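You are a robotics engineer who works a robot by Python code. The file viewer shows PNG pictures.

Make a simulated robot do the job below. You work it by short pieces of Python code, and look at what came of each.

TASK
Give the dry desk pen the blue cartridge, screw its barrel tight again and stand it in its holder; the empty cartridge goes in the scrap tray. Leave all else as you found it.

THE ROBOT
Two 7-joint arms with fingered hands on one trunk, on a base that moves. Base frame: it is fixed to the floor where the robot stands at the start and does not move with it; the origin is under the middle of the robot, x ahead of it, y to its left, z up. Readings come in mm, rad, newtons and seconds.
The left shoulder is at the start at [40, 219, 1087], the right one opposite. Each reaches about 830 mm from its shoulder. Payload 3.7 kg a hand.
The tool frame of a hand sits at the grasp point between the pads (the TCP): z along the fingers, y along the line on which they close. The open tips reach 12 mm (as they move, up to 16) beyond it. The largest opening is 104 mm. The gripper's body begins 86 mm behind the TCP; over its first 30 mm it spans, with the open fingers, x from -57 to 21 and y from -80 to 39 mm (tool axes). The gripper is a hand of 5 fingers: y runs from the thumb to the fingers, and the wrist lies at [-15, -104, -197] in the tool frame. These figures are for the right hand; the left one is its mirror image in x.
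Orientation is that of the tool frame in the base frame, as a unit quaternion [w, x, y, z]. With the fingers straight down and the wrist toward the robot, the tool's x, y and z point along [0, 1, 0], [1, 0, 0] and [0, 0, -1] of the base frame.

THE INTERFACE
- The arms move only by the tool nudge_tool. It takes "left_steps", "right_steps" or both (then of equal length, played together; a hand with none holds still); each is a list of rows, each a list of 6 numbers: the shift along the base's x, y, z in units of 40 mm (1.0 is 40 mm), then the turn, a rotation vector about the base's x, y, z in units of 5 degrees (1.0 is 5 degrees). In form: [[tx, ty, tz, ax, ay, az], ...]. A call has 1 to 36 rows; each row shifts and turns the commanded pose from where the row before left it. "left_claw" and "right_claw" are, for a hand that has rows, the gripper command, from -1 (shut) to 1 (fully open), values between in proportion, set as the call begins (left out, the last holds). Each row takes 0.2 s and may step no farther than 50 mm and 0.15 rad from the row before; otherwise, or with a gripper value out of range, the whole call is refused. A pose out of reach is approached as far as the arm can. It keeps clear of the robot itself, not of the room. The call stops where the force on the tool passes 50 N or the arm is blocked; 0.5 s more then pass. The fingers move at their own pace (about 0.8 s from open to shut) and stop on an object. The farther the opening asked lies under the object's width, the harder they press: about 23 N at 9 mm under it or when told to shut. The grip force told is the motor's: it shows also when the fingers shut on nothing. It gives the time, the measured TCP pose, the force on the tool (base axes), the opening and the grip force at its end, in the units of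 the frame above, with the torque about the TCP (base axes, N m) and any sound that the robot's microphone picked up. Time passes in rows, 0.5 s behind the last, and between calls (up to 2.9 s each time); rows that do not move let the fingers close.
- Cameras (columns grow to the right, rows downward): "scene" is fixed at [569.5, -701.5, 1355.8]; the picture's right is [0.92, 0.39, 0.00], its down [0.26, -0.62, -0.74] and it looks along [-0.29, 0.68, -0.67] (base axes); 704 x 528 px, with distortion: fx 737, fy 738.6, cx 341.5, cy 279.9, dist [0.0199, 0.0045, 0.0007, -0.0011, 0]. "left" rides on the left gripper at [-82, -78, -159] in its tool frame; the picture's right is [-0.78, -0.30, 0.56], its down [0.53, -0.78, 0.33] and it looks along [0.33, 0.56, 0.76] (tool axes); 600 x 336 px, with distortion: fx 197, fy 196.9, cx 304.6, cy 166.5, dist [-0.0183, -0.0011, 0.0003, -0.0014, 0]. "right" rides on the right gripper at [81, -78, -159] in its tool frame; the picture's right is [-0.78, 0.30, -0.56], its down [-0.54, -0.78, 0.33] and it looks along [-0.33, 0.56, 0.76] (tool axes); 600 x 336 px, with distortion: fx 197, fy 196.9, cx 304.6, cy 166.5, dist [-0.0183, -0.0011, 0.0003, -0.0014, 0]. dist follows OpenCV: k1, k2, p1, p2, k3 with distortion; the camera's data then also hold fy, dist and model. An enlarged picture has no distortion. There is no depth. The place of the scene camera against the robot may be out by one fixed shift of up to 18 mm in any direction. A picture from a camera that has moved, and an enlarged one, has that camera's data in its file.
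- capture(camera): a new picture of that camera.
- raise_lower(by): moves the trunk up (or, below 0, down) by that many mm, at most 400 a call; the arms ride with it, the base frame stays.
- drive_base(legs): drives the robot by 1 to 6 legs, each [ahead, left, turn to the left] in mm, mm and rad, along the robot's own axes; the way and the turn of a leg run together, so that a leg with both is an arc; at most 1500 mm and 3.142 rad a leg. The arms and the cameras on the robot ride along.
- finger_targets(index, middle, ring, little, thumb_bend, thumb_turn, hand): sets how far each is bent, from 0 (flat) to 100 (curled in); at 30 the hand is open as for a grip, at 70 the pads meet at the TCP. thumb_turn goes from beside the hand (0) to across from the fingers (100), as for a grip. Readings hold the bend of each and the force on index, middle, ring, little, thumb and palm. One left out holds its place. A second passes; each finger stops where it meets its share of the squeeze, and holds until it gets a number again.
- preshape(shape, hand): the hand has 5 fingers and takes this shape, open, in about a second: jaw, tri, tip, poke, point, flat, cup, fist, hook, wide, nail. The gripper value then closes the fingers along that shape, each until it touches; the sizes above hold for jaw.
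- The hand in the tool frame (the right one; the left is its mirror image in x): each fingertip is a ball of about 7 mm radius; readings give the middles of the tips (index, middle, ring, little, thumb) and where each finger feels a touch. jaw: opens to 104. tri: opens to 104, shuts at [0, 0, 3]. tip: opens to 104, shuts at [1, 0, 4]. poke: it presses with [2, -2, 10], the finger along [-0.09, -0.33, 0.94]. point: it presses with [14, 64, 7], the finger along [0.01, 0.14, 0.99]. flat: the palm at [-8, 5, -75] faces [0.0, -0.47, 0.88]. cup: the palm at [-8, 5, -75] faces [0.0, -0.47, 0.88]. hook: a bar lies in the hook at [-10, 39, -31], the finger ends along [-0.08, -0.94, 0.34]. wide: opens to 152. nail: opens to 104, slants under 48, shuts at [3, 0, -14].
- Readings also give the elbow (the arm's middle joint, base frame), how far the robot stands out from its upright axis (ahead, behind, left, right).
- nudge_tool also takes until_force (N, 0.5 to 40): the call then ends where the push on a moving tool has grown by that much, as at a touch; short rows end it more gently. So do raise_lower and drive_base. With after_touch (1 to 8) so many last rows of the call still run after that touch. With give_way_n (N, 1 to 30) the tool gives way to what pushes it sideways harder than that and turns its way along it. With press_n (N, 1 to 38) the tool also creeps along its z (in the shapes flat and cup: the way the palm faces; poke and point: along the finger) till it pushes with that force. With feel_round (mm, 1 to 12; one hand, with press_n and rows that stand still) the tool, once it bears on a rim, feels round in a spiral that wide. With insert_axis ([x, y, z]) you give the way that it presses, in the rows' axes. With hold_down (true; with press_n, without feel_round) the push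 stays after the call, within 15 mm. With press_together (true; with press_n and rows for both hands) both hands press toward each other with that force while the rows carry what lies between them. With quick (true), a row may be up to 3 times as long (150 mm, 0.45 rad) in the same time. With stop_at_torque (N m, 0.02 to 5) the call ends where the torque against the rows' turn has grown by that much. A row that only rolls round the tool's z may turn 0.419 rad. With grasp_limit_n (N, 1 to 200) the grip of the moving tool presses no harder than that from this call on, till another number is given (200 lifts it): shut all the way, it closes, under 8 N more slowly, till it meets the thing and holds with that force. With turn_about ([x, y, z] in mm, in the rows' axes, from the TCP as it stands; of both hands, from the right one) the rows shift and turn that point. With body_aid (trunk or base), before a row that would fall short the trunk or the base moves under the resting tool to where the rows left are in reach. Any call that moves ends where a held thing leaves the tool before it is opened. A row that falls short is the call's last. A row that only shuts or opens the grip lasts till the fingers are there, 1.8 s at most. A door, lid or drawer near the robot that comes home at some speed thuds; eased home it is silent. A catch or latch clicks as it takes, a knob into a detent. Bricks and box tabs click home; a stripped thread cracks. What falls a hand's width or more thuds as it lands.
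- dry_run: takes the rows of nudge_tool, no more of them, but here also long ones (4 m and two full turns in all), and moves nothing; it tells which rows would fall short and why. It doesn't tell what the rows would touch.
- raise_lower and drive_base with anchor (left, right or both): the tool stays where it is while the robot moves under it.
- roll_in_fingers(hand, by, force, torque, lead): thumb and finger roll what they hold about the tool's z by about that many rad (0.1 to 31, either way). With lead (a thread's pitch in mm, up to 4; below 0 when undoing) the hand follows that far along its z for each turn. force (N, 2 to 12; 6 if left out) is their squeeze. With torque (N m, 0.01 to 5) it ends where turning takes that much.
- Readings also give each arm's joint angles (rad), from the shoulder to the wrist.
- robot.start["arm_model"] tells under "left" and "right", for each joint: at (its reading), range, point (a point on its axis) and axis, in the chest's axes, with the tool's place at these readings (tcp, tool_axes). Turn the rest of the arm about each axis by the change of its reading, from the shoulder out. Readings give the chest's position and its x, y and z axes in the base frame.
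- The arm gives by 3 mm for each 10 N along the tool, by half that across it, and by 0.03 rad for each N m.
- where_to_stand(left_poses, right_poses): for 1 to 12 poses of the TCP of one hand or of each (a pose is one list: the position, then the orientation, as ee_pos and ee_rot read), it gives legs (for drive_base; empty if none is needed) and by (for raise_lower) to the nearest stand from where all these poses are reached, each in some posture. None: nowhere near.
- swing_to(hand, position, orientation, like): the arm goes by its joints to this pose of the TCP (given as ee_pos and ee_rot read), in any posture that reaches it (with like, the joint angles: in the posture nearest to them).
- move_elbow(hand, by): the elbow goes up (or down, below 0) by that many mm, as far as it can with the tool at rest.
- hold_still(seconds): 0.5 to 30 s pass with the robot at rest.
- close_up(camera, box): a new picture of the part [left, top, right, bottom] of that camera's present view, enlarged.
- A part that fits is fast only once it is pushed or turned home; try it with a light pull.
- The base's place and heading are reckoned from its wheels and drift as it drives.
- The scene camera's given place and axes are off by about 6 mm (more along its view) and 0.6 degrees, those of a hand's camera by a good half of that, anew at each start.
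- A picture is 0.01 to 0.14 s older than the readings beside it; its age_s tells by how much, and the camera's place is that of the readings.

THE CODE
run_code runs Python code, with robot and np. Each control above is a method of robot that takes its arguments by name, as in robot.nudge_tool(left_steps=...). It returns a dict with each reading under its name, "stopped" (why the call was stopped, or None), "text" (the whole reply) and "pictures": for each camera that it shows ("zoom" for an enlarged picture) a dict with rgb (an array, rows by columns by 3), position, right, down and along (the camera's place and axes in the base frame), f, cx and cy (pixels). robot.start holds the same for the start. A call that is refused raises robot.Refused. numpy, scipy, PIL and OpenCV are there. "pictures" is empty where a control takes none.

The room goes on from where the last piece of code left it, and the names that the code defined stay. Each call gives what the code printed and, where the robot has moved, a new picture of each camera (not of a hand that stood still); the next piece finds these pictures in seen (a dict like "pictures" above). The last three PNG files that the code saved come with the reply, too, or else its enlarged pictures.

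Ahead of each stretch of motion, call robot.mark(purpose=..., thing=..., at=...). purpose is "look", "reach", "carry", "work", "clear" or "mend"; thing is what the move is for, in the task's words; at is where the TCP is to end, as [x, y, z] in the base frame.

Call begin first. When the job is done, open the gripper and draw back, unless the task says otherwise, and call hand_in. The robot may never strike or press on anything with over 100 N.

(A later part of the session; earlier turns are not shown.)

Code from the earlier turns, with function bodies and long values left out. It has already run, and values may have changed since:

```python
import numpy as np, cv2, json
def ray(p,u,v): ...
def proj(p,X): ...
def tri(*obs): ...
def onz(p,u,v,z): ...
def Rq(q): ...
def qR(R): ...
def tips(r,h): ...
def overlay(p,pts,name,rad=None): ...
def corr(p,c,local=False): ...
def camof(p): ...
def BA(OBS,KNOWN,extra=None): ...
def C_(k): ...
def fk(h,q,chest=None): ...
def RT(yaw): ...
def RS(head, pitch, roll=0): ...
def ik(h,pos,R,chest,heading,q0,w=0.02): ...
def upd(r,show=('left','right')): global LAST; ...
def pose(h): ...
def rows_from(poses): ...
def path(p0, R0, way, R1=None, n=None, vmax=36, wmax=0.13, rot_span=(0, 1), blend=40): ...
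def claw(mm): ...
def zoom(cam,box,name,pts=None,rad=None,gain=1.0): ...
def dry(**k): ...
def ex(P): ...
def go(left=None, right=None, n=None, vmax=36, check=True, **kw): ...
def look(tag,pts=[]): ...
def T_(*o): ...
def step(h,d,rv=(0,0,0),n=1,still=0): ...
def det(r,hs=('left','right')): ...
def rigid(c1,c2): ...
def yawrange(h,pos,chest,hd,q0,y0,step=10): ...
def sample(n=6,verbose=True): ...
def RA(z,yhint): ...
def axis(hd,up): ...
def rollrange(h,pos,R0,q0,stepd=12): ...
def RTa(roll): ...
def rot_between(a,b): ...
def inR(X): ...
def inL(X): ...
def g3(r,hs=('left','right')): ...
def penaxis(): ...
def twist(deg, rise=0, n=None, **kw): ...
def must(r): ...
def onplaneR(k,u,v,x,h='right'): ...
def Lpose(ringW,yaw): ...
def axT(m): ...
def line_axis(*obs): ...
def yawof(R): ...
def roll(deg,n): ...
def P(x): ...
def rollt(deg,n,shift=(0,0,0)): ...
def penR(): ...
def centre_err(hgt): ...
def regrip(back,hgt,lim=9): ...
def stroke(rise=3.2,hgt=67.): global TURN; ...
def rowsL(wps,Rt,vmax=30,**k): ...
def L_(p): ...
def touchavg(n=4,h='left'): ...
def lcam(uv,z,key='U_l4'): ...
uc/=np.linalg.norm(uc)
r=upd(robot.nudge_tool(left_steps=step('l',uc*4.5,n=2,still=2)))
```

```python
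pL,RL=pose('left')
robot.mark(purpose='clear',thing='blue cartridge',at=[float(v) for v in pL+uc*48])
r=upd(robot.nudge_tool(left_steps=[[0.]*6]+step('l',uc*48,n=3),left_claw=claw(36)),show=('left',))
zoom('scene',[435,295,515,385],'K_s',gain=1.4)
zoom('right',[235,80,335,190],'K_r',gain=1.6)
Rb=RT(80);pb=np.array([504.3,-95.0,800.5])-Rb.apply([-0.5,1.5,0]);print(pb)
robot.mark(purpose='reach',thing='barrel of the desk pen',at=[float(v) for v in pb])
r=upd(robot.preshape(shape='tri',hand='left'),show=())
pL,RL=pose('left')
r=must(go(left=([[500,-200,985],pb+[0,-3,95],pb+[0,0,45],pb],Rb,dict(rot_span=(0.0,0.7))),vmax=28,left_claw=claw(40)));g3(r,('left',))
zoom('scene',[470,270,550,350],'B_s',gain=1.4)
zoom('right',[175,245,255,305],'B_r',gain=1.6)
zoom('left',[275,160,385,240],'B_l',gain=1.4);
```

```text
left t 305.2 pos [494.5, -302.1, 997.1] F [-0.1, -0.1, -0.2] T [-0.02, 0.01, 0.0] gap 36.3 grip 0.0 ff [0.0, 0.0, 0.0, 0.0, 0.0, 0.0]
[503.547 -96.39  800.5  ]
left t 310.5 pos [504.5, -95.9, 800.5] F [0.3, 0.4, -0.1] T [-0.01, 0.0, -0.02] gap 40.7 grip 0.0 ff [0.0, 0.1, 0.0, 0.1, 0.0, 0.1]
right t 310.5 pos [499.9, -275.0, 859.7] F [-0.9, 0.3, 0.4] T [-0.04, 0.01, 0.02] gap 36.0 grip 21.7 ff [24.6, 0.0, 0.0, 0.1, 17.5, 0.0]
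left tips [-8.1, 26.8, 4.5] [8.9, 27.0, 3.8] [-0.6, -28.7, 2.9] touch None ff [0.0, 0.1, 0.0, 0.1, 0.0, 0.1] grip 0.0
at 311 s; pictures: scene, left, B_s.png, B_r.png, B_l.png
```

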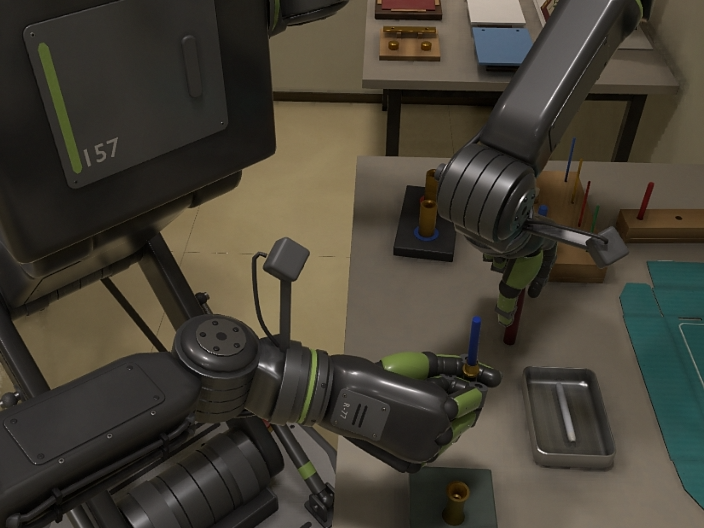

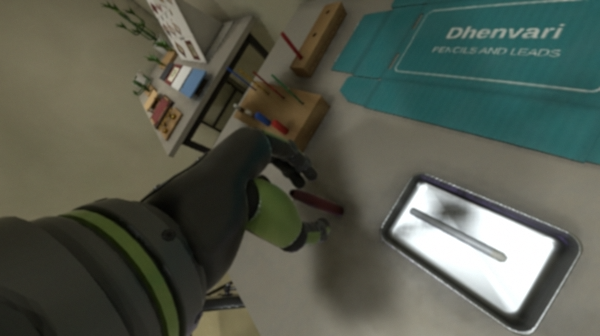

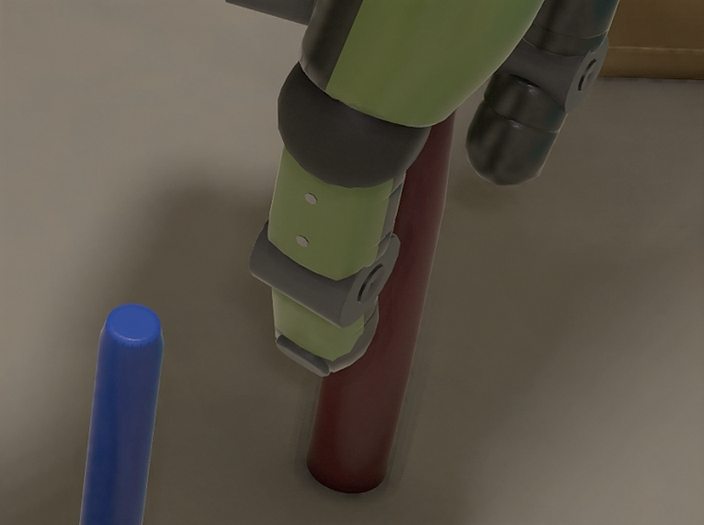

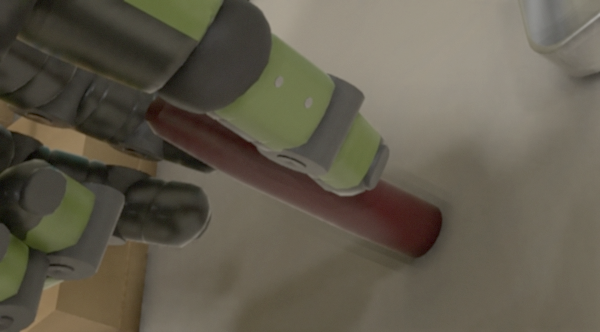

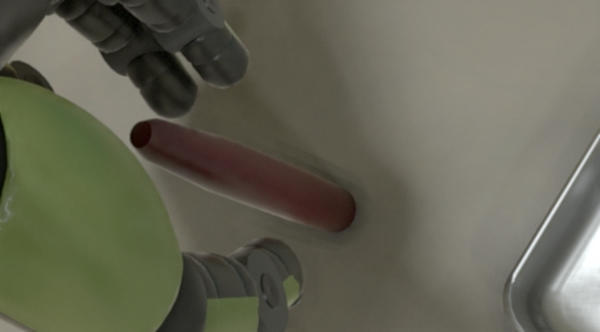

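```python
pL,RL=pose('left')
t=lcam((141,134),pL[2]-832.2,'B_l');b=lcam((338,211),pL[2]-735.3,'B_l');m=t+(b-t)*(3.7-t[2])/(b[2]-t[2]);print(t,b,m)
t0=lcam((140,117),-31.5,'B_l');b0=lcam((339,206),65.4,'B_l');m0=t0+(b0-t0)*(3.7-t0[2])/(b0[2]-t0[2]);print('held',t0,b0,m0)
print(T_(('B_l',141,134),('B_r',154,112))[0],T_(('B_l',338,211),('B_r',425,232),('B_s',346,469))[0])
d=RL.apply([m[0]-m0[0],m[1]-m0[1],0]);print(d)
r=upd(robot.nudge_tool(left_steps=step('l',d,n=1,still=1),left_claw=claw(22)));g3(r,('left',))
zoom('left',[275,160,385,240],'B_l',gain=1.4);
```

```text
[ -1.   -1.7 -31.7] [ 0.5 -2.3 65.2] [-0.452 -1.919  3.7  ]
held [ -1.8   2.  -31.5] [-0.4 -1.  65.4] [-1.291  0.91   3.7  ]
[504.  -96.4 831.5] [504.8 -98.  737.6]
[-1.312 -2.644 -0.022]
left t 311.4 pos [503.2, -98.8, 799.2] F [-1.1, 0.2, -0.5] T [-0.01, 0.03, -0.03] gap 24.6 grip 0.0 ff [0.0, 0.1, 0.1, 0.0, 0.0, 0.1]
right t 311.4 pos [499.9, -275.0, 859.7] F [0.9, -0.1, 0.1] T [-0.03, 0.02, 0.01] gap 36.0 grip 21.2 ff [24.5, 0.0, 0.0, 0.0, 17.5, 0.0]
left tips [-8.0, 18.4, 4.1] [9.8, 19.6, 4.1] [-0.4, -20.2, 3.4] touch None ff [0.0, 0.1, 0.1, 0.0, 0.0, 0.1] grip 0.0
at 311 s; pictures: scene, left, B_l.png
```

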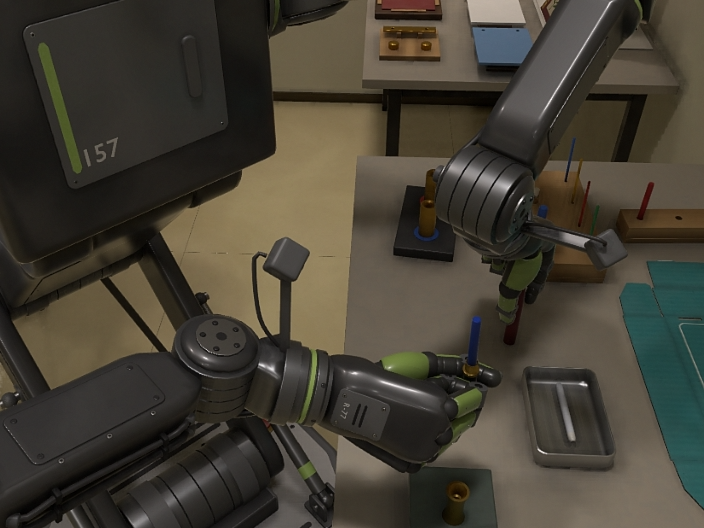

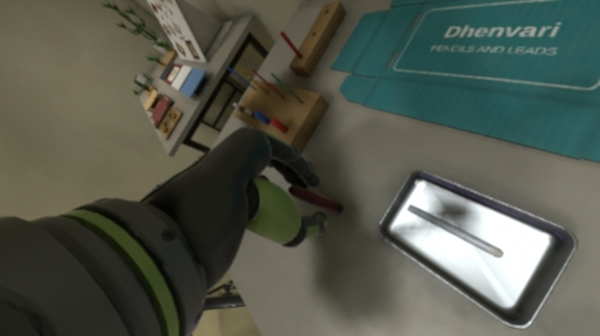

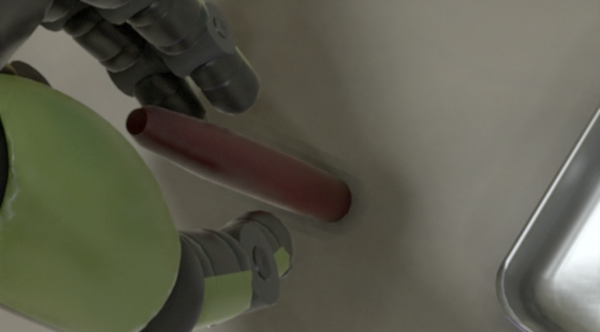

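```python
r=upd(robot.nudge_tool(left_steps=[[0.]*6]*5,left_claw=-1,grasp_limit_n=7.5));g3(r,('left',))
zoom('left',[275,160,385,240],'B_l',gain=1.4)
zoom('scene',[435,295,515,385],'K_s',gain=1.4)
zoom('right',[235,80,335,190],'K_r',gain=1.6);
```

```text
left t 313.5 pos [503.2, -98.8, 799.2] F [-0.5, -0.4, 0.5] T [0.01, 0.04, -0.02] gap 6.2 grip 5.6 ff [2.6, 3.2, 0.0, 0.1, 4.7, 0.0]
right t 313.5 pos [499.9, -275.0, 859.7] F [0.0, -0.4, 0.1] T [0.0, 0.0, 0.0] gap 36.0 grip 21.1 ff [24.6, 0.0, 0.1, 0.1, 17.5, 0.0]
left tips [-8.5, 8.8, 4.1] [8.6, 7.8, 4.4] [-0.6, -12.6, 2.6] touch [[-3.6, 5.6, 4.5], [4.9, 3.5, 4.5], None, None, [0.1, -6.8, 2.9]] ff [2.6, 3.2, 0.0, 0.1, 4.7, 0.0] grip 5.6
at 313 s; pictures: scene, left, B_l.png, K_s.png, K_r.png
```

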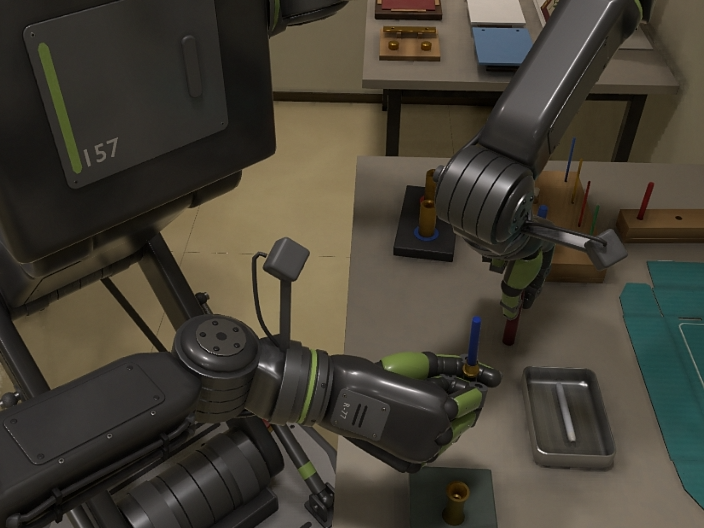

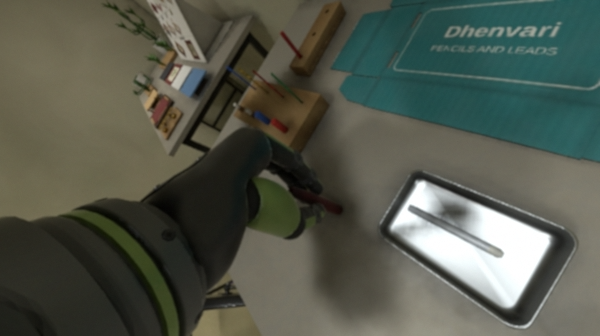

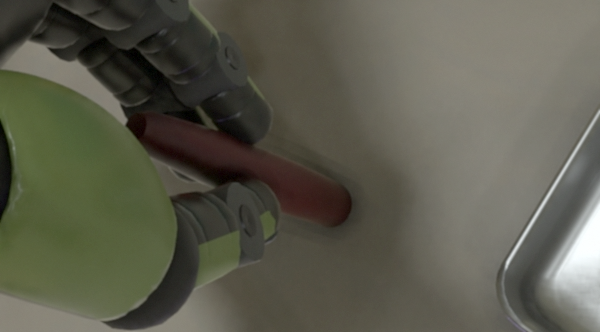

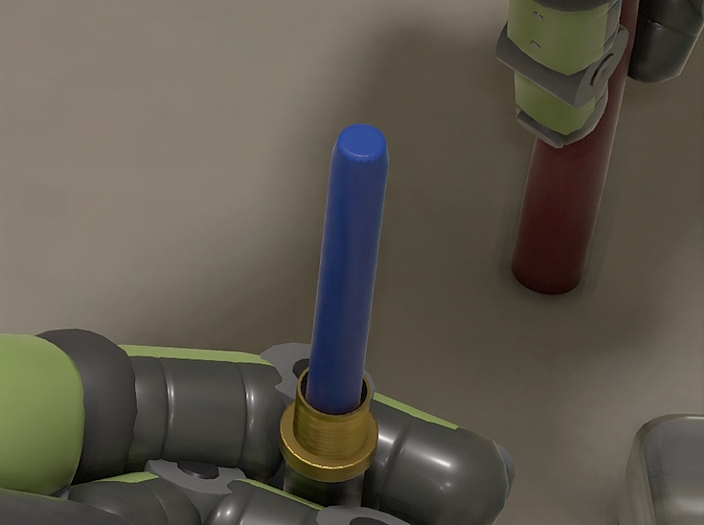

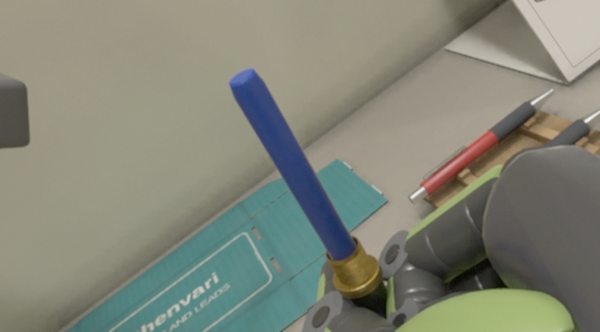

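```python
pL,RL=pose('left');pR,RR=pose('right')
ct=T_(('K_s',362,140),('K_r',243,79));n_=T_(('K_s',335,391),('K_r',343,249));print(ct,n_);ct=ct[0];nk=n_[0]
print('length',np.linalg.norm(ct-nk));uc=(ct-nk)/np.linalg.norm(ct-nk);print(uc)
ctR=RR.inv().apply(ct-pR);nkR=RR.inv().apply(nk-pR);print(ctR,nkR)
bbL=lcam((334,205),64,'B_l');btL=lcam((135,126),-33,'B_l');print(bbL,btL);axL=(btL-bbL)/np.linalg.norm(btL-bbL)
R0=RT(96);Rt=rot_between(R0.apply(axL),uc)*R0
ph=ct+uc*12-Rt.apply(bbL);print(ph)
robot.mark(purpose='carry',thing='barrel of the desk pen',at=[float(v) for v in ph-uc*66])
r=must(go(left=([pL+[0,-2,100],[500,-190,1035],ph+[0,15,6],ph],Rt,dict(rot_span=(0.1,0.9))),vmax=28,grasp_limit_n=9));g3(r,('left',))
zoom('scene',[440,265,520,345],'D_s',gain=1.4)
zoom('right',[215,55,295,135],'D_r',gain=1.6)
zoom('left',[275,160,385,240],'D_l',gain=1.4);
```

```text
(array([ 496. , -302.4,  957.1]), [0.7, 0.7]) (array([ 497.7, -298.3,  906.1]), [0.5, 0.5])
length 51.19277292743576
[-0.033 -0.08   0.996]
[ 77.997  14.849 -62.839] [ 33.173  11.352 -38.358]
[ 1.3 -0.1 64. ] [  0.2   0.7 -33. ]
[ 494.092 -308.853 1032.814]
left t 318.0 pos [494.8, -307.4, 1035.5] F [-0.6, 0.0, -0.7] T [-0.01, 0.0, 0.0] gap 5.3 grip 6.3 ff [3.5, 3.0, 0.0, 0.0, 5.2, 0.0]
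right t 318.0 pos [501.5, -277.4, 860.5] F [-0.2, -0.5, -0.3] T [0.03, 0.04, 0.02] gap 36.0 grip 21.1 ff [24.5, 0.0, 0.1, 0.0, 17.5, 0.0]
left tips [-8.5, 8.8, 4.1] [9.0, 8.0, 4.0] [0.7, -11.4, 3.5] touch [[-4.4, 5.3, 4.4], [5.5, 3.8, 4.0], None, None, [0.6, -5.9, 3.0]] ff [3.5, 3.0, 0.0, 0.0, 5.2, 0.0] grip 6.3
at 318 s; pictures: scene, left, D_s.png, D_r.png, D_l.png
```

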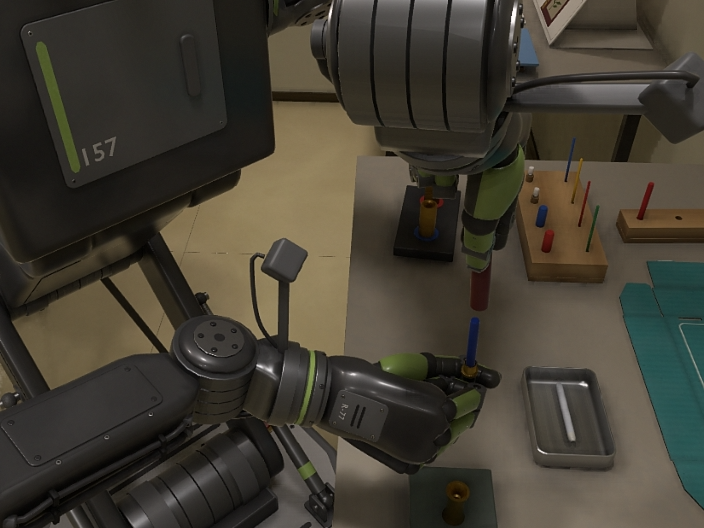

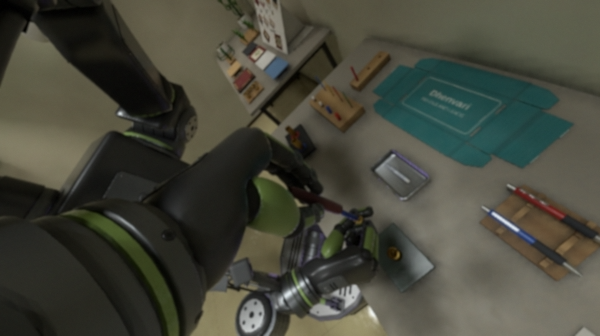

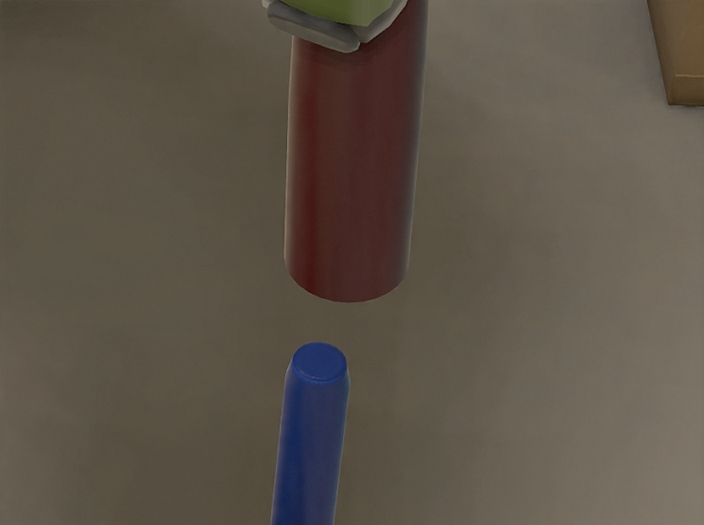

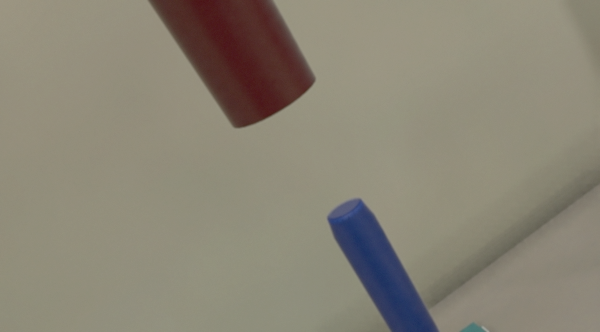

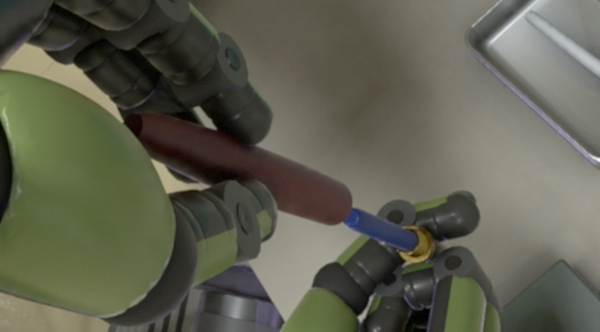

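```python
pL,RL=pose('left');pR,RR=pose('right')
bb=T_(('D_s',347,257),('D_r',275,102));ct=T_(('D_s',320,361),('D_r',344,208));print(bb,ct)
ab=line_axis(('D_s',(347,257),(359,50)),('D_r',(275,102),(210,0)));ab3=line_axis(('D_s',(347,257),(359,50)),('D_r',(275,102),(210,0)),('D_l',(334,203),(134,124)))
ac=line_axis(('D_s',(320,361),(303,524)),('D_r',(344,208),(414,331)));print(ab,ab3,ac,uc)
g=pL+RL.apply([0.3,0.3,3.7]);print('via grip',(g-bb[0])/np.linalg.norm(g-bb[0]),RL.inv().apply(bb[0]-pL))
d=ct[0]-bb[0];print(d,d-uc*(d@uc),d@uc)
```

```text
(array([ 496.3, -304.4,  975.5]), [0.2, 0.2]) (array([ 495.3, -304.2,  958.5]), [0.1, 0.1])
[-0.075 -0.056  0.996] [-0.074 -0.054  0.996] [-0.032 -0.096  0.995] [-0.033 -0.08   0.996]
via grip [-0.029 -0.043  0.999] [ 1.587 -2.172 60.033]
[ -1.    0.2 -17. ] [-1.562 -1.155 -0.145] -16.918794401461696
at 318 s; pictures: none, as the robot has not moved
```

```python
ab=np.array([-0.055,-0.05,0.997]);ab/=np.linalg.norm(ab)
uc=np.array([-0.033,-0.083,0.996]);uc/=np.linalg.norm(uc)
rv=rot_between(ab,uc).as_rotvec(degrees=True)
r=must(upd(robot.nudge_tool(left_steps=step('l',d+uc*2.5,rv,n=3),turn_about=[float(v) for v in bb[0]-pL])));g3(r,('left',))
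zoom('scene',[440,265,520,345],'D_s',gain=1.4)
zoom('right',[215,55,295,135],'D_r',gain=1.6)
zoom('left',[275,160,385,240],'D_l',gain=1.4);
```

```text
left t 319.1 pos [494.7, -312.0, 1018.3] F [-1.0, -0.1, -0.7] T [0.01, 0.02, 0.03] gap 5.3 grip 6.5 ff [3.5, 2.9, 0.0, 0.0, 5.2, 0.0]
right t 319.1 pos [501.4, -277.3, 860.6] F [0.1, 0.9, -0.2] T [-0.02, 0.02, 0.01] gap 36.0 grip 21.0 ff [24.5, 0.0, 0.1, 0.0, 17.6, 0.0]
left tips [-8.5, 8.8, 4.1] [9.0, 8.0, 4.0] [0.7, -11.4, 3.5] touch [[-4.8, 4.0, 4.0], [6.1, 3.7, 4.7], None, None, [0.7, -5.4, 2.8]] ff [3.5, 2.9, 0.0, 0.0, 5.2, 0.0] grip 6.5
at 319 s; pictures: scene, left, D_s.png, D_r.png, D_l.png
```

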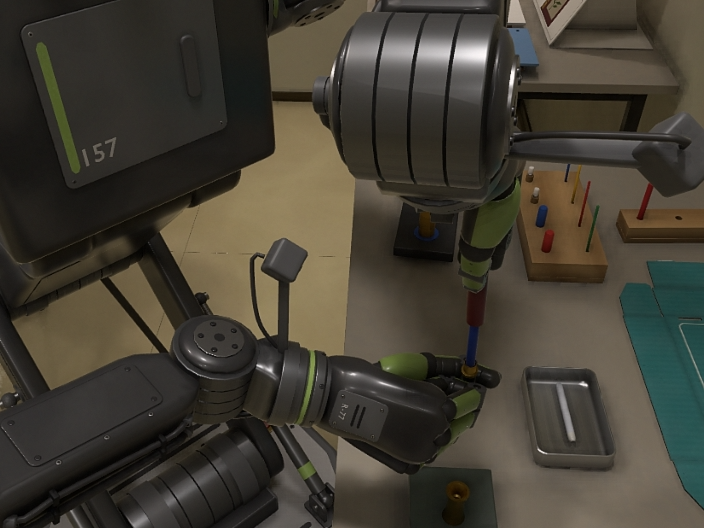

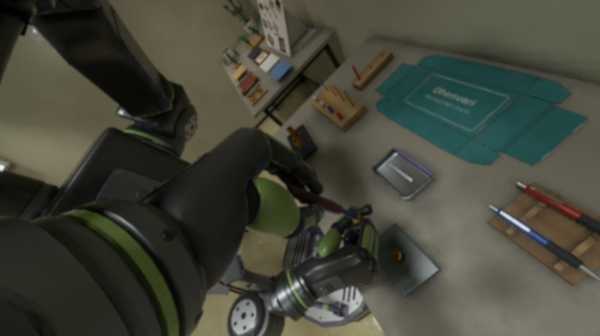

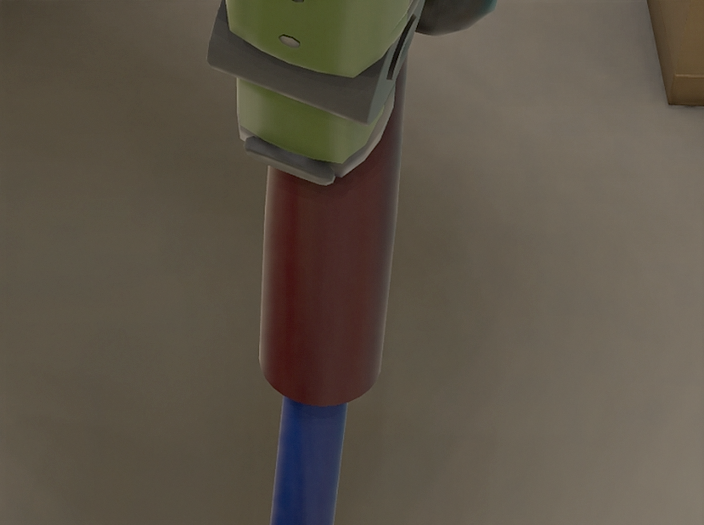

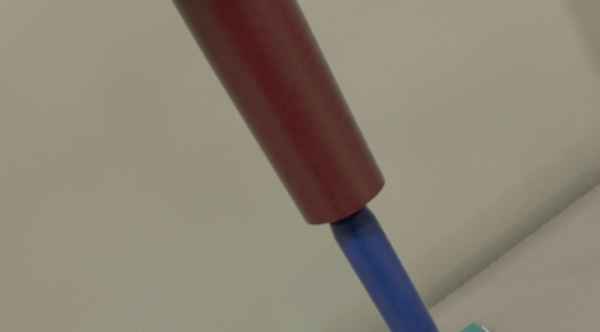

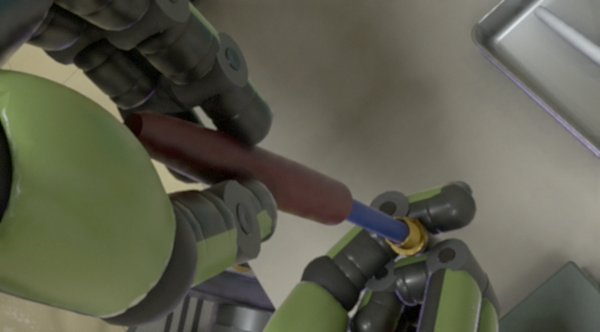

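```python
r=upd(robot.nudge_tool(left_steps=step('l',-uc*48,n=10),until_force=2));g3(r,('left',))
zoom('scene',[445,335,495,390],'D_s',gain=1.4)
zoom('right',[275,130,335,190],'D_r',gain=1.6)
zoom('left',[275,160,385,240],'D_l',gain=1.4);
```

```text
left t 321.5 pos [495.5, -307.7, 971.6] F [0.5, 0.3, 0.5] T [0.01, -0.01, 0.0] gap 6.4 grip 6.4 ff [3.7, 2.7, 0.1, 0.0, 5.2, 0.0]
right t 321.5 pos [501.6, -277.4, 860.4] F [-0.1, 1.0, -0.4] T [0.01, 0.02, 0.03] gap 36.0 grip 21.2 ff [24.5, 0.0, 0.0, 0.1, 17.3, 0.1]
left tips [-9.2, 8.5, 2.8] [9.0, 8.0, 4.0] [0.7, -11.4, 3.5] touch [[-5.1, 5.2, 2.7], [4.8, 4.7, 4.4], None, None, [0.2, -5.2, 3.5]] ff [3.7, 2.7, 0.1, 0.0, 5.2, 0.0] grip 6.4
at 322 s; pictures: scene, left, D_s.png, D_r.png, D_l.png
```

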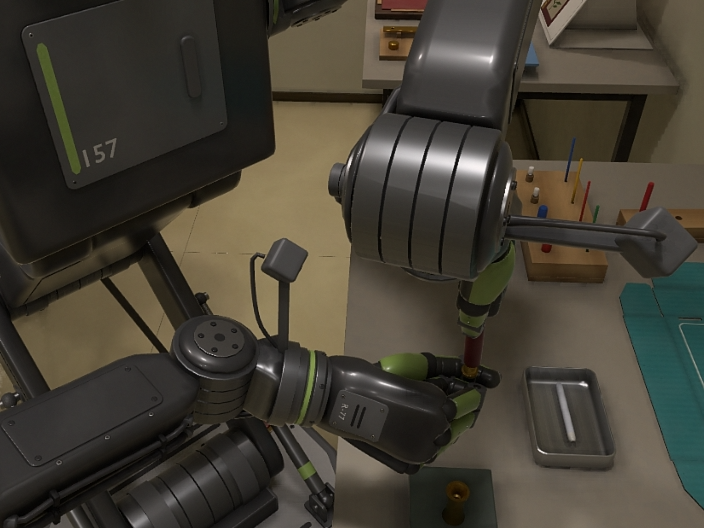

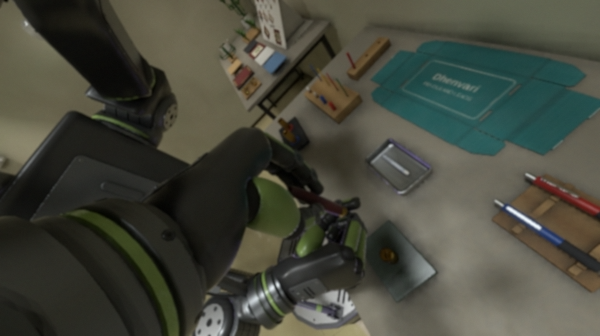

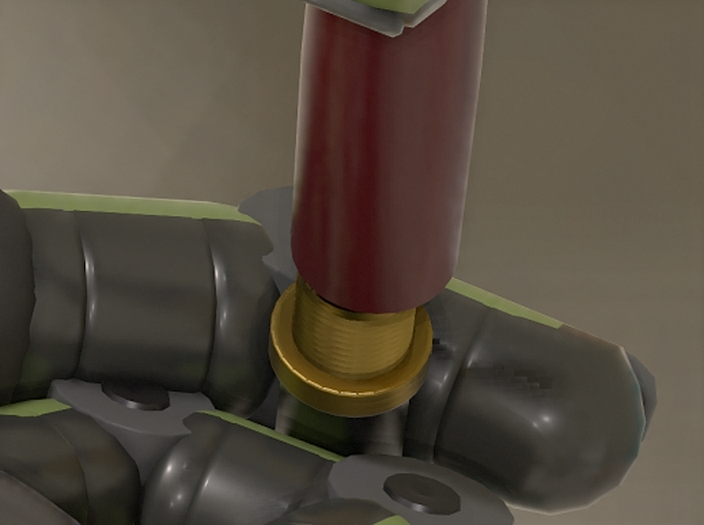

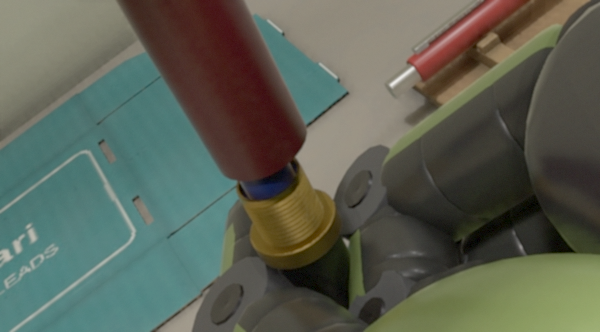

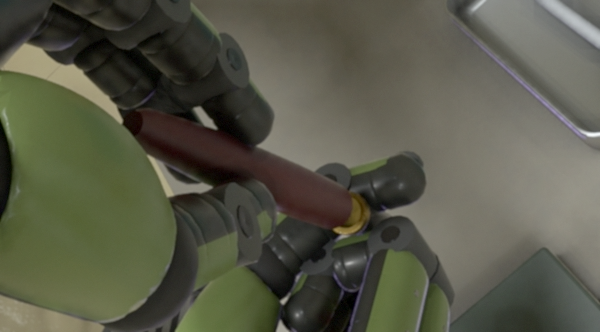

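```python
bb=T_(('D_s',374,252),('D_r',262,152));n_=T_(('D_s',357,272),('D_r',270,178));d=n_[0]-bb[0];lat=d-uc*(d@uc);print(bb,n_,lat,d@uc)
print('barrel axis',line_axis(('D_s',(374,252),(394,20)),('D_r',(262,152),(182,0)),('D_l',(336,209),(131,122))))
robot.mark(purpose='work',thing='barrel of the desk pen',at=[float(v) for v in pose('left')[0]-uc*13])
r=upd(robot.nudge_tool(left_steps=step('l',lat-uc*1,n=1)+step('l',-uc*10.5,n=7),until_force=2));g3(r,('left',))
print([l for l in r['text'].split('\n') if 'heard' in l.lower()])
zoom('scene',[445,335,495,390],'D_s',gain=1.4)
zoom('right',[275,130,335,190],'D_r',gain=1.6)
zoom('left',[275,160,385,240],'D_l',gain=1.4);
```

```text
(array([ 498.3, -301.1,  910.5]), [0.1, 0.1]) (array([ 497.1, -300.3,  906.7]), [0.1, 0.1]) [-1.326  0.484 -0.004] -3.811611434851413
barrel axis [-0.029 -0.105  0.994]
STOPPED: stopped in row 7 (left hand): the force on the tool changed by as much as was asked; the commanded pose now lies on the row's line, as far along as the tool got
left t 323.4 pos [495.8, -304.9, 965.2] F [-0.4, -0.9, 0.8] T [-0.02, 0.0, -0.01] gap 5.2 grip 6.8 ff [4.0, 2.8, 0.0, 0.0, 6.2, 0.0]
right t 323.4 pos [500.8, -276.2, 860.3] F [-0.2, -0.3, -0.7] T [0.0, 0.0, 0.01] gap 36.0 grip 20.6 ff [24.1, 0.1, 0.1, 0.0, 17.3, 0.0]
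left tips [-8.8, 8.0, 3.6] [9.2, 8.1, 3.0] [0.7, -12.4, 3.4] touch [[-5.4, 4.4, 3.6], [5.3, 4.5, 2.5], None, None, [0.0, -6.2, 3.3]] ff [4.0, 2.8, 0.0, 0.0, 6.2, 0.0] grip 6.8
[]
at 323 s; pictures: scene, left, D_s.png, D_r.png, D_l.png
```

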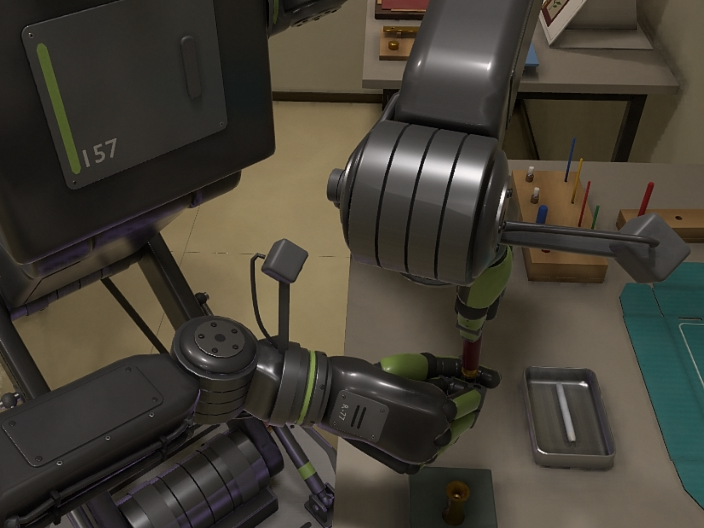

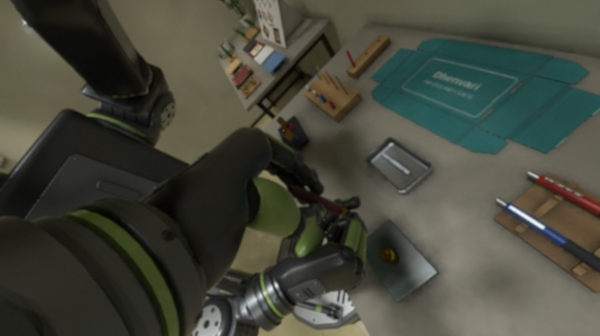

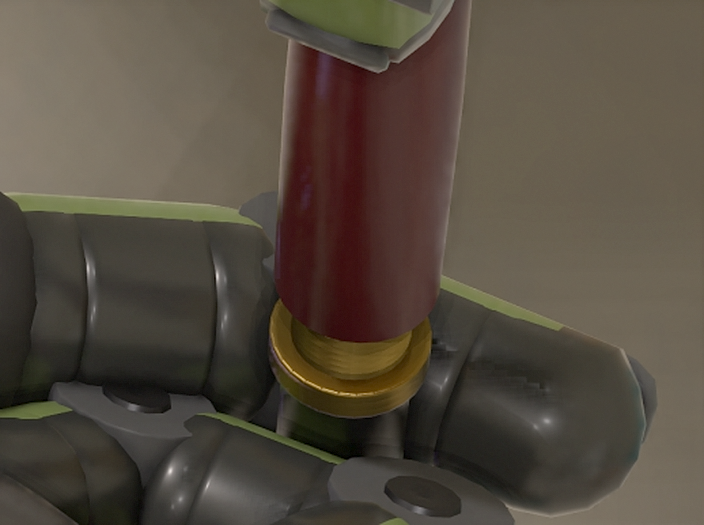

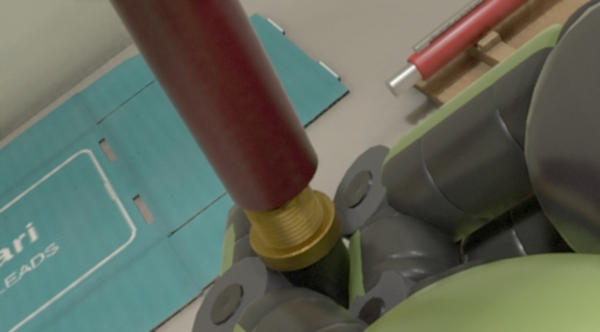

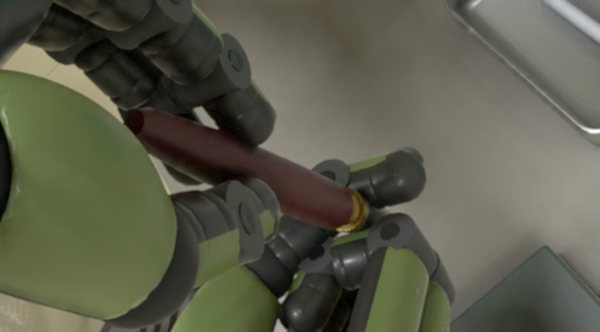

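```python
pR,RR=pose('right');uR=(ctR-nkR)/np.linalg.norm(ctR-nkR);cR=np.array([22,9.4,-32.5]);cL=np.array([-0.2,0.9,3.7])
print(penaxis(),penR(),yawof(pose('left')[1]))
TIN=0
def cw(deg,rise,tq=0.06,n=20):
    global TIN
    y0=yawof(pose('left')[1])
    r=twist(-deg,rise,n=n,stop_at_torque=tq);g3(r,('left',));TIN+=y0-yawof(pose('left')[1]);print('TIN',round(TIN),[l for l in r['text'].split('\n') if 'heard' in l.lower()])
    zoom('scene',[450,358,490,388],'Y_s',gain=1.4)
    zoom('right',[294,154,322,182],'Y_r3',gain=1.6)
    return r
r=cw(168,-3.0)
```

```text
(array([ 495.992, -303.542,  961.642]), array([-0.029, -0.078,  0.997])) (array([ 497.993, -298.27 ,  893.97 ]), array([-0.032, -0.082,  0.996])) 96.44631201371256
left t 327.9 pos [496.4, -302.4, 963.5] F [-0.3, -0.3, -1.5] T [0.01, -0.02, -0.02] gap 4.5 grip 5.8 ff [3.7, 3.1, 0.0, 0.0, 5.1, 0.0]
right t 327.9 pos [501.0, -275.2, 860.7] F [-0.7, -0.1, 0.5] T [-0.05, 0.04, 0.0] gap 36.2 grip 20.5 ff [24.2, 0.0, 0.0, 0.0, 17.4, 0.0]
left tips [-7.8, 8.2, 3.6] [8.8, 7.1, 4.0] [0.7, -12.4, 3.4] touch [[-5.9, 5.0, 2.3], [5.3, 4.3, 3.6], None, None, [0.6, -7.0, 2.6]] ff [3.7, 3.1, 0.0, 0.0, 5.1, 0.0] grip 5.8
TIN 168 []
at 328 s; pictures: scene, left, Y_s.png, Y_r3.png
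```

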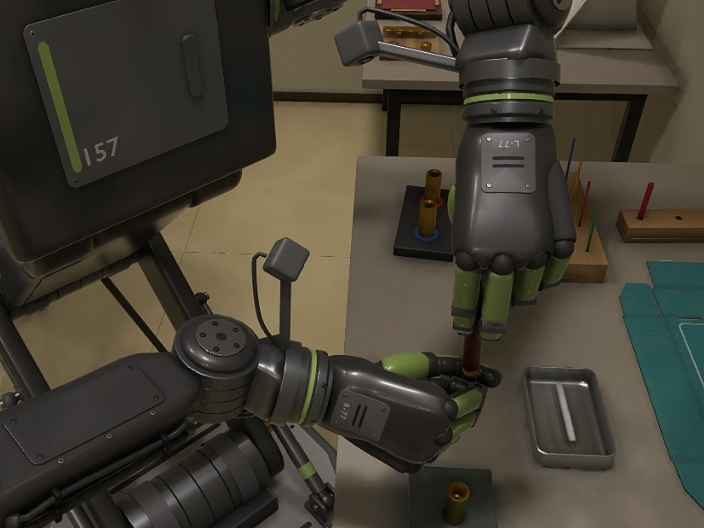

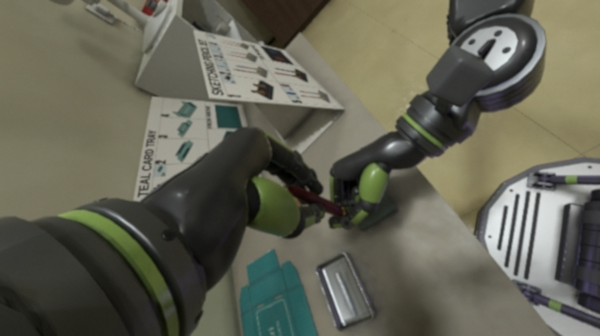

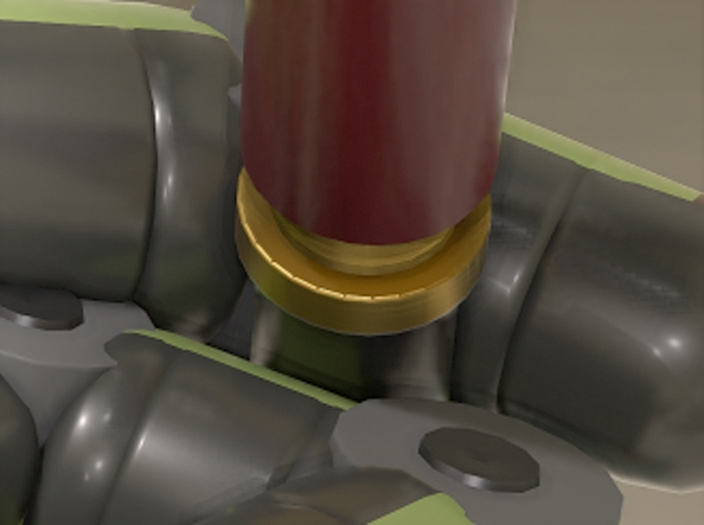

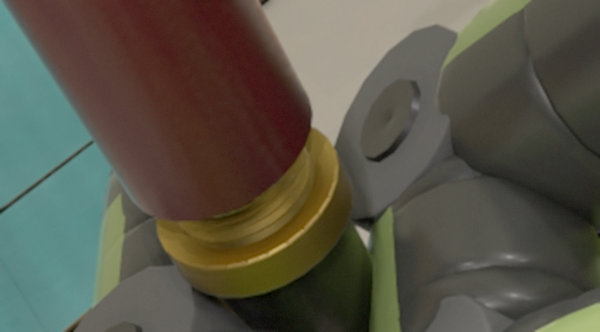

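```python
def cwstroke(hgt,rise,deg=168,tq=0.06,lim=9):
    y=yawof(pose('left')[1]);regrip(96-y,hgt,lim);return cw(deg,rise,tq,n=int(np.ceil(deg/8.4)))
r=cwstroke(66.5,-2.0)
```

```text
corr [-1.1 -1.5 -1.7] [2.3 0.7 0.1] yaw 96
left t 332.7 pos [493.1, -303.9, 960.4] F [0.3, -0.9, -0.2] T [-0.01, -0.01, -0.01] gap 5.2 grip 6.3 ff [4.2, 1.5, 0.0, 0.0, 5.7, 0.1]
right t 332.7 pos [499.5, -276.8, 858.3] F [-0.3, 1.2, 0.2] T [0.0, 0.0, -0.03] gap 36.1 grip 20.4 ff [24.1, 0.0, 0.0, 0.0, 17.5, 0.1]
left tips [-8.6, 10.7, 4.2] [9.1, 5.7, 3.1] [-0.1, -9.9, 2.9] touch [[-6.0, 7.2, 3.8], [3.9, 4.1, 2.8], None, None, [-0.6, -5.8, 3.0]] ff [4.2, 1.5, 0.0, 0.0, 5.7, 0.1] grip 6.3
left t 337.8 pos [493.5, -303.1, 960.1] F [-0.3, 0.1, 1.8] T [-0.01, 0.0, -0.01] gap 4.0 grip 6.4 ff [5.1, 1.4, 0.1, 0.0, 6.1, 0.0]
right t 337.8 pos [500.3, -275.2, 858.7] F [0.4, -0.5, -0.6] T [0.08, -0.05, -0.05] gap 36.1 grip 20.2 ff [24.1, 0.0, 0.0, 0.0, 16.4, 0.0]
left tips [-8.7, 9.8, 3.5] [9.3, 5.4, 4.7] [-0.1, -11.6, 3.1] touch [[-7.2, 6.3, 4.0], [2.6, 3.8, 4.2], None, None, [-0.9, -5.3, 3.1]] ff [5.1, 1.4, 0.1, 0.0, 6.1, 0.0] grip 6.4
TIN 336 []
at 338 s; pictures: scene, left, Y_s.png, Y_r3.png
```

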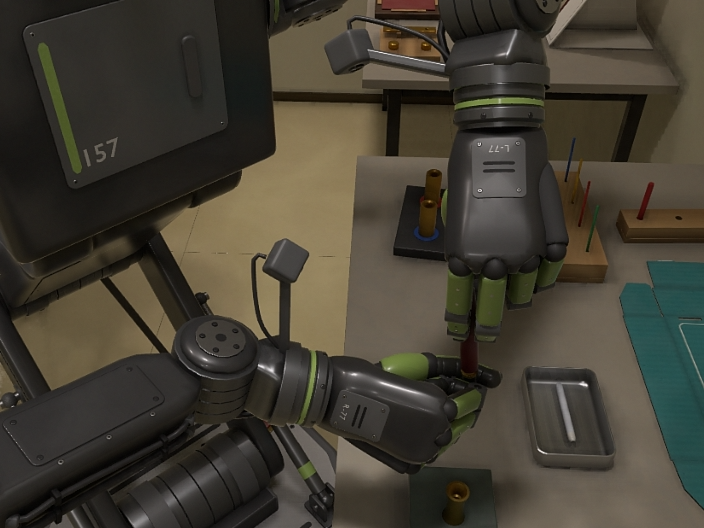

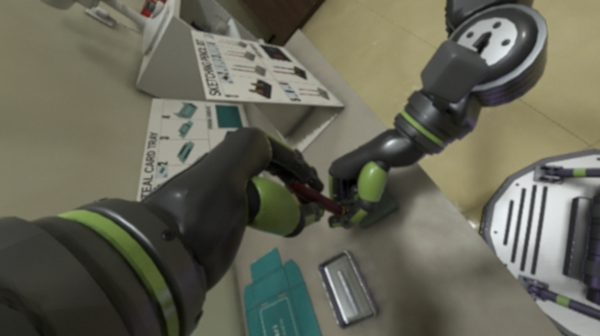

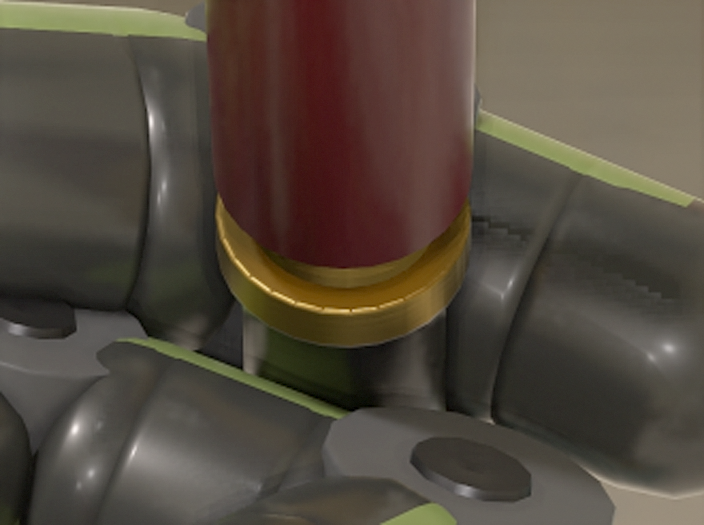

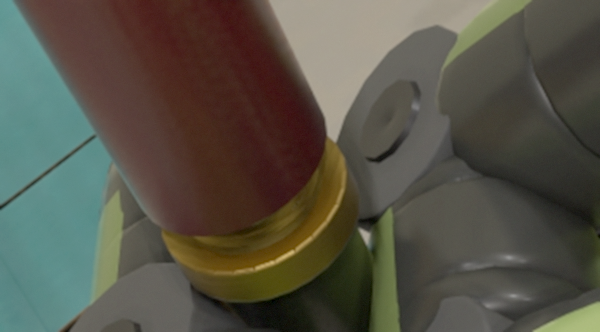

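```python
pR,RR=pose('right');uR=RR.inv().apply(np.array([-0.008,-0.068,0.998]));uR/=np.linalg.norm(uR)
r=cwstroke(65.5,-1.6)
```

```text
corr [4.  0.4 3.4] [0.8 3.8 0.3] yaw 96
left t 343.3 pos [497.0, -303.6, 963.3] F [-0.2, 0.5, 0.0] T [0.03, 0.03, 0.03] gap 4.4 grip 5.7 ff [1.1, 4.3, 0.0, 0.0, 4.9, 0.1]
right t 343.3 pos [500.9, -276.5, 860.6] F [-0.1, 0.4, 1.4] T [-0.02, -0.03, 0.03] gap 36.1 grip 19.3 ff [22.9, 0.0, 0.0, 0.0, 16.2, 0.0]
left tips [-9.3, 3.0, 3.0] [9.1, 9.7, 4.4] [-0.2, -11.8, 2.5] touch [[-2.6, 1.4, 3.0], [7.5, 5.6, 4.0], None, None, [1.8, -6.9, 3.2]] ff [1.1, 4.3, 0.0, 0.0, 4.9, 0.1] grip 5.7
STOPPED: stopped in row 20 (right hand): the held thing left the tool; the commanded pose is now the measured one
left t 347.8 pos [497.3, -299.5, 961.8] F [0.2, -1.5, 1.6] T [-0.03, -0.01, 0.0] gap 4.5 grip 8.8 ff [1.5, 7.6, 0.0, 0.0, 7.5, 0.1]
right t 347.8 pos [500.3, -274.7, 859.2] F [-0.3, 0.5, -0.6] T [-0.02, 0.02, 0.0] gap 36.1 grip 6.5 ff [0.0, 0.0, 0.0, 0.0, 13.6, 0.0]
left tips [-9.3, 3.0, 3.0] [9.1, 9.7, 4.4] [-0.2, -11.2, 2.1] touch [[-3.4, 1.9, 3.8], [6.9, 5.5, 4.1], None, None, [1.5, -5.7, 2.4]] ff [1.5, 7.6, 0.0, 0.0, 7.5, 0.1] grip 8.8
TIN 494 []
at 348 s; pictures: scene, left, Y_s.png, Y_r3.png
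```

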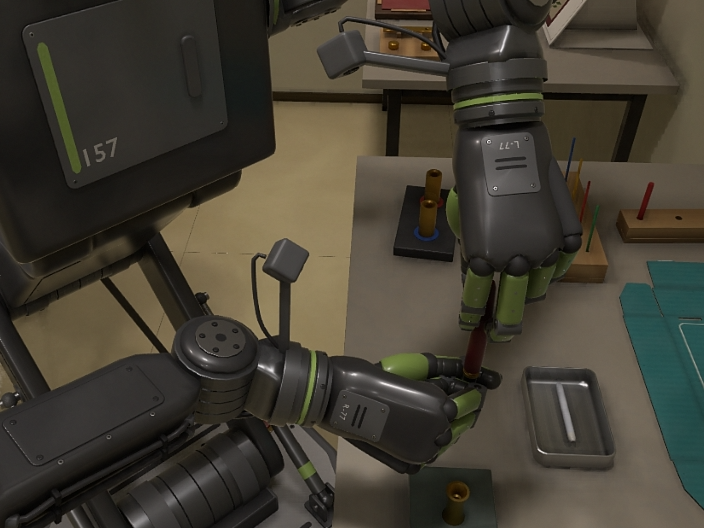

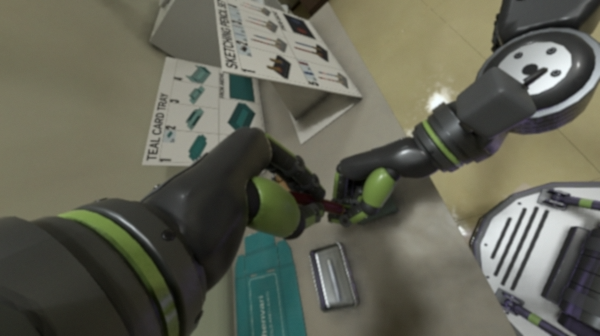

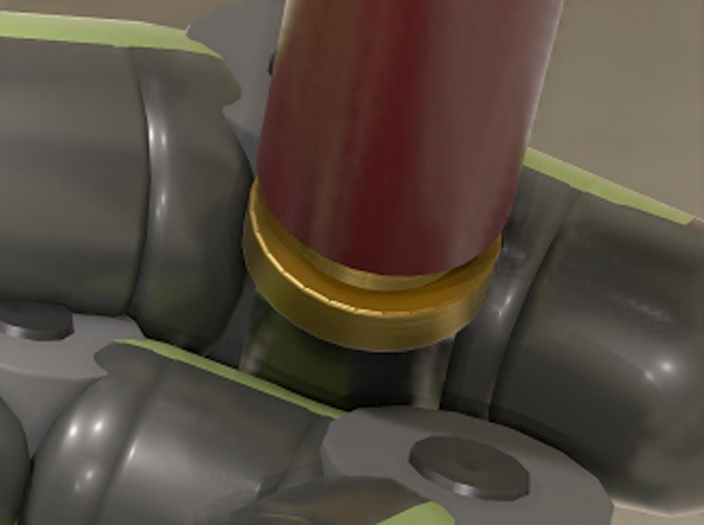

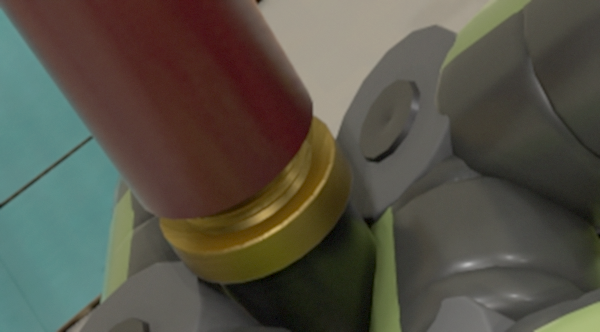

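```python
r=upd(robot.hold_still(seconds=0.5));g3(r);print(r['right_bend'],r['right_fingertips'])
zoom('scene',[430,290,530,410],'Y_s',gain=1.4)
zoom('right',[255,95,345,205],'Y_r',gain=1.6)
zoom('left',[275,160,385,240],'Y_l',gain=1.6);
```

```text
left t 348.3 pos [497.6, -299.3, 961.6] F [-0.9, -0.1, 0.6] T [0.0, -0.04, -0.02] gap 4.5 grip 9.1 ff [1.5, 7.6, 0.1, 0.0, 7.4, 0.0]
right t 348.3 pos [500.6, -274.5, 859.0] F [-0.9, 1.3, -0.9] T [-0.04, 0.02, -0.01] gap 36.1 grip 6.3 ff [0.0, 0.1, 0.0, 0.0, 13.4, 0.0]
left tips [-9.3, 3.0, 3.0] [9.1, 9.7, 4.4] [-0.2, -11.2, 2.1] touch [[-3.2, 2.2, 4.3], [6.1, 6.0, 4.8], None, None, [2.2, -7.0, 3.4]] ff [1.5, 7.6, 0.1, 0.0, 7.4, 0.0] grip 9.1
right tips [6.1, -2.3, -58.7] [-9.9, -6.1, -57.1] [19.0, 20.9, -14.1] touch [None, None, None, None, [15.8, 8.2, -24.1]] ff [0.0, 0.1, 0.0, 0.0, 13.4, 0.0] grip 6.3
[100.0, 100.0, 100.0, 100.0, 92.0, 86.0] [[6.1, -2.3, -58.7], [-9.9, -6.1, -57.1], [-24.9, -9.5, -62.7], [-37.4, -10.5, -66.5], [19.0, 20.9, -14.1]]
at 348 s; pictures: scene, Y_s.png, Y_r.png, Y_l.png
```

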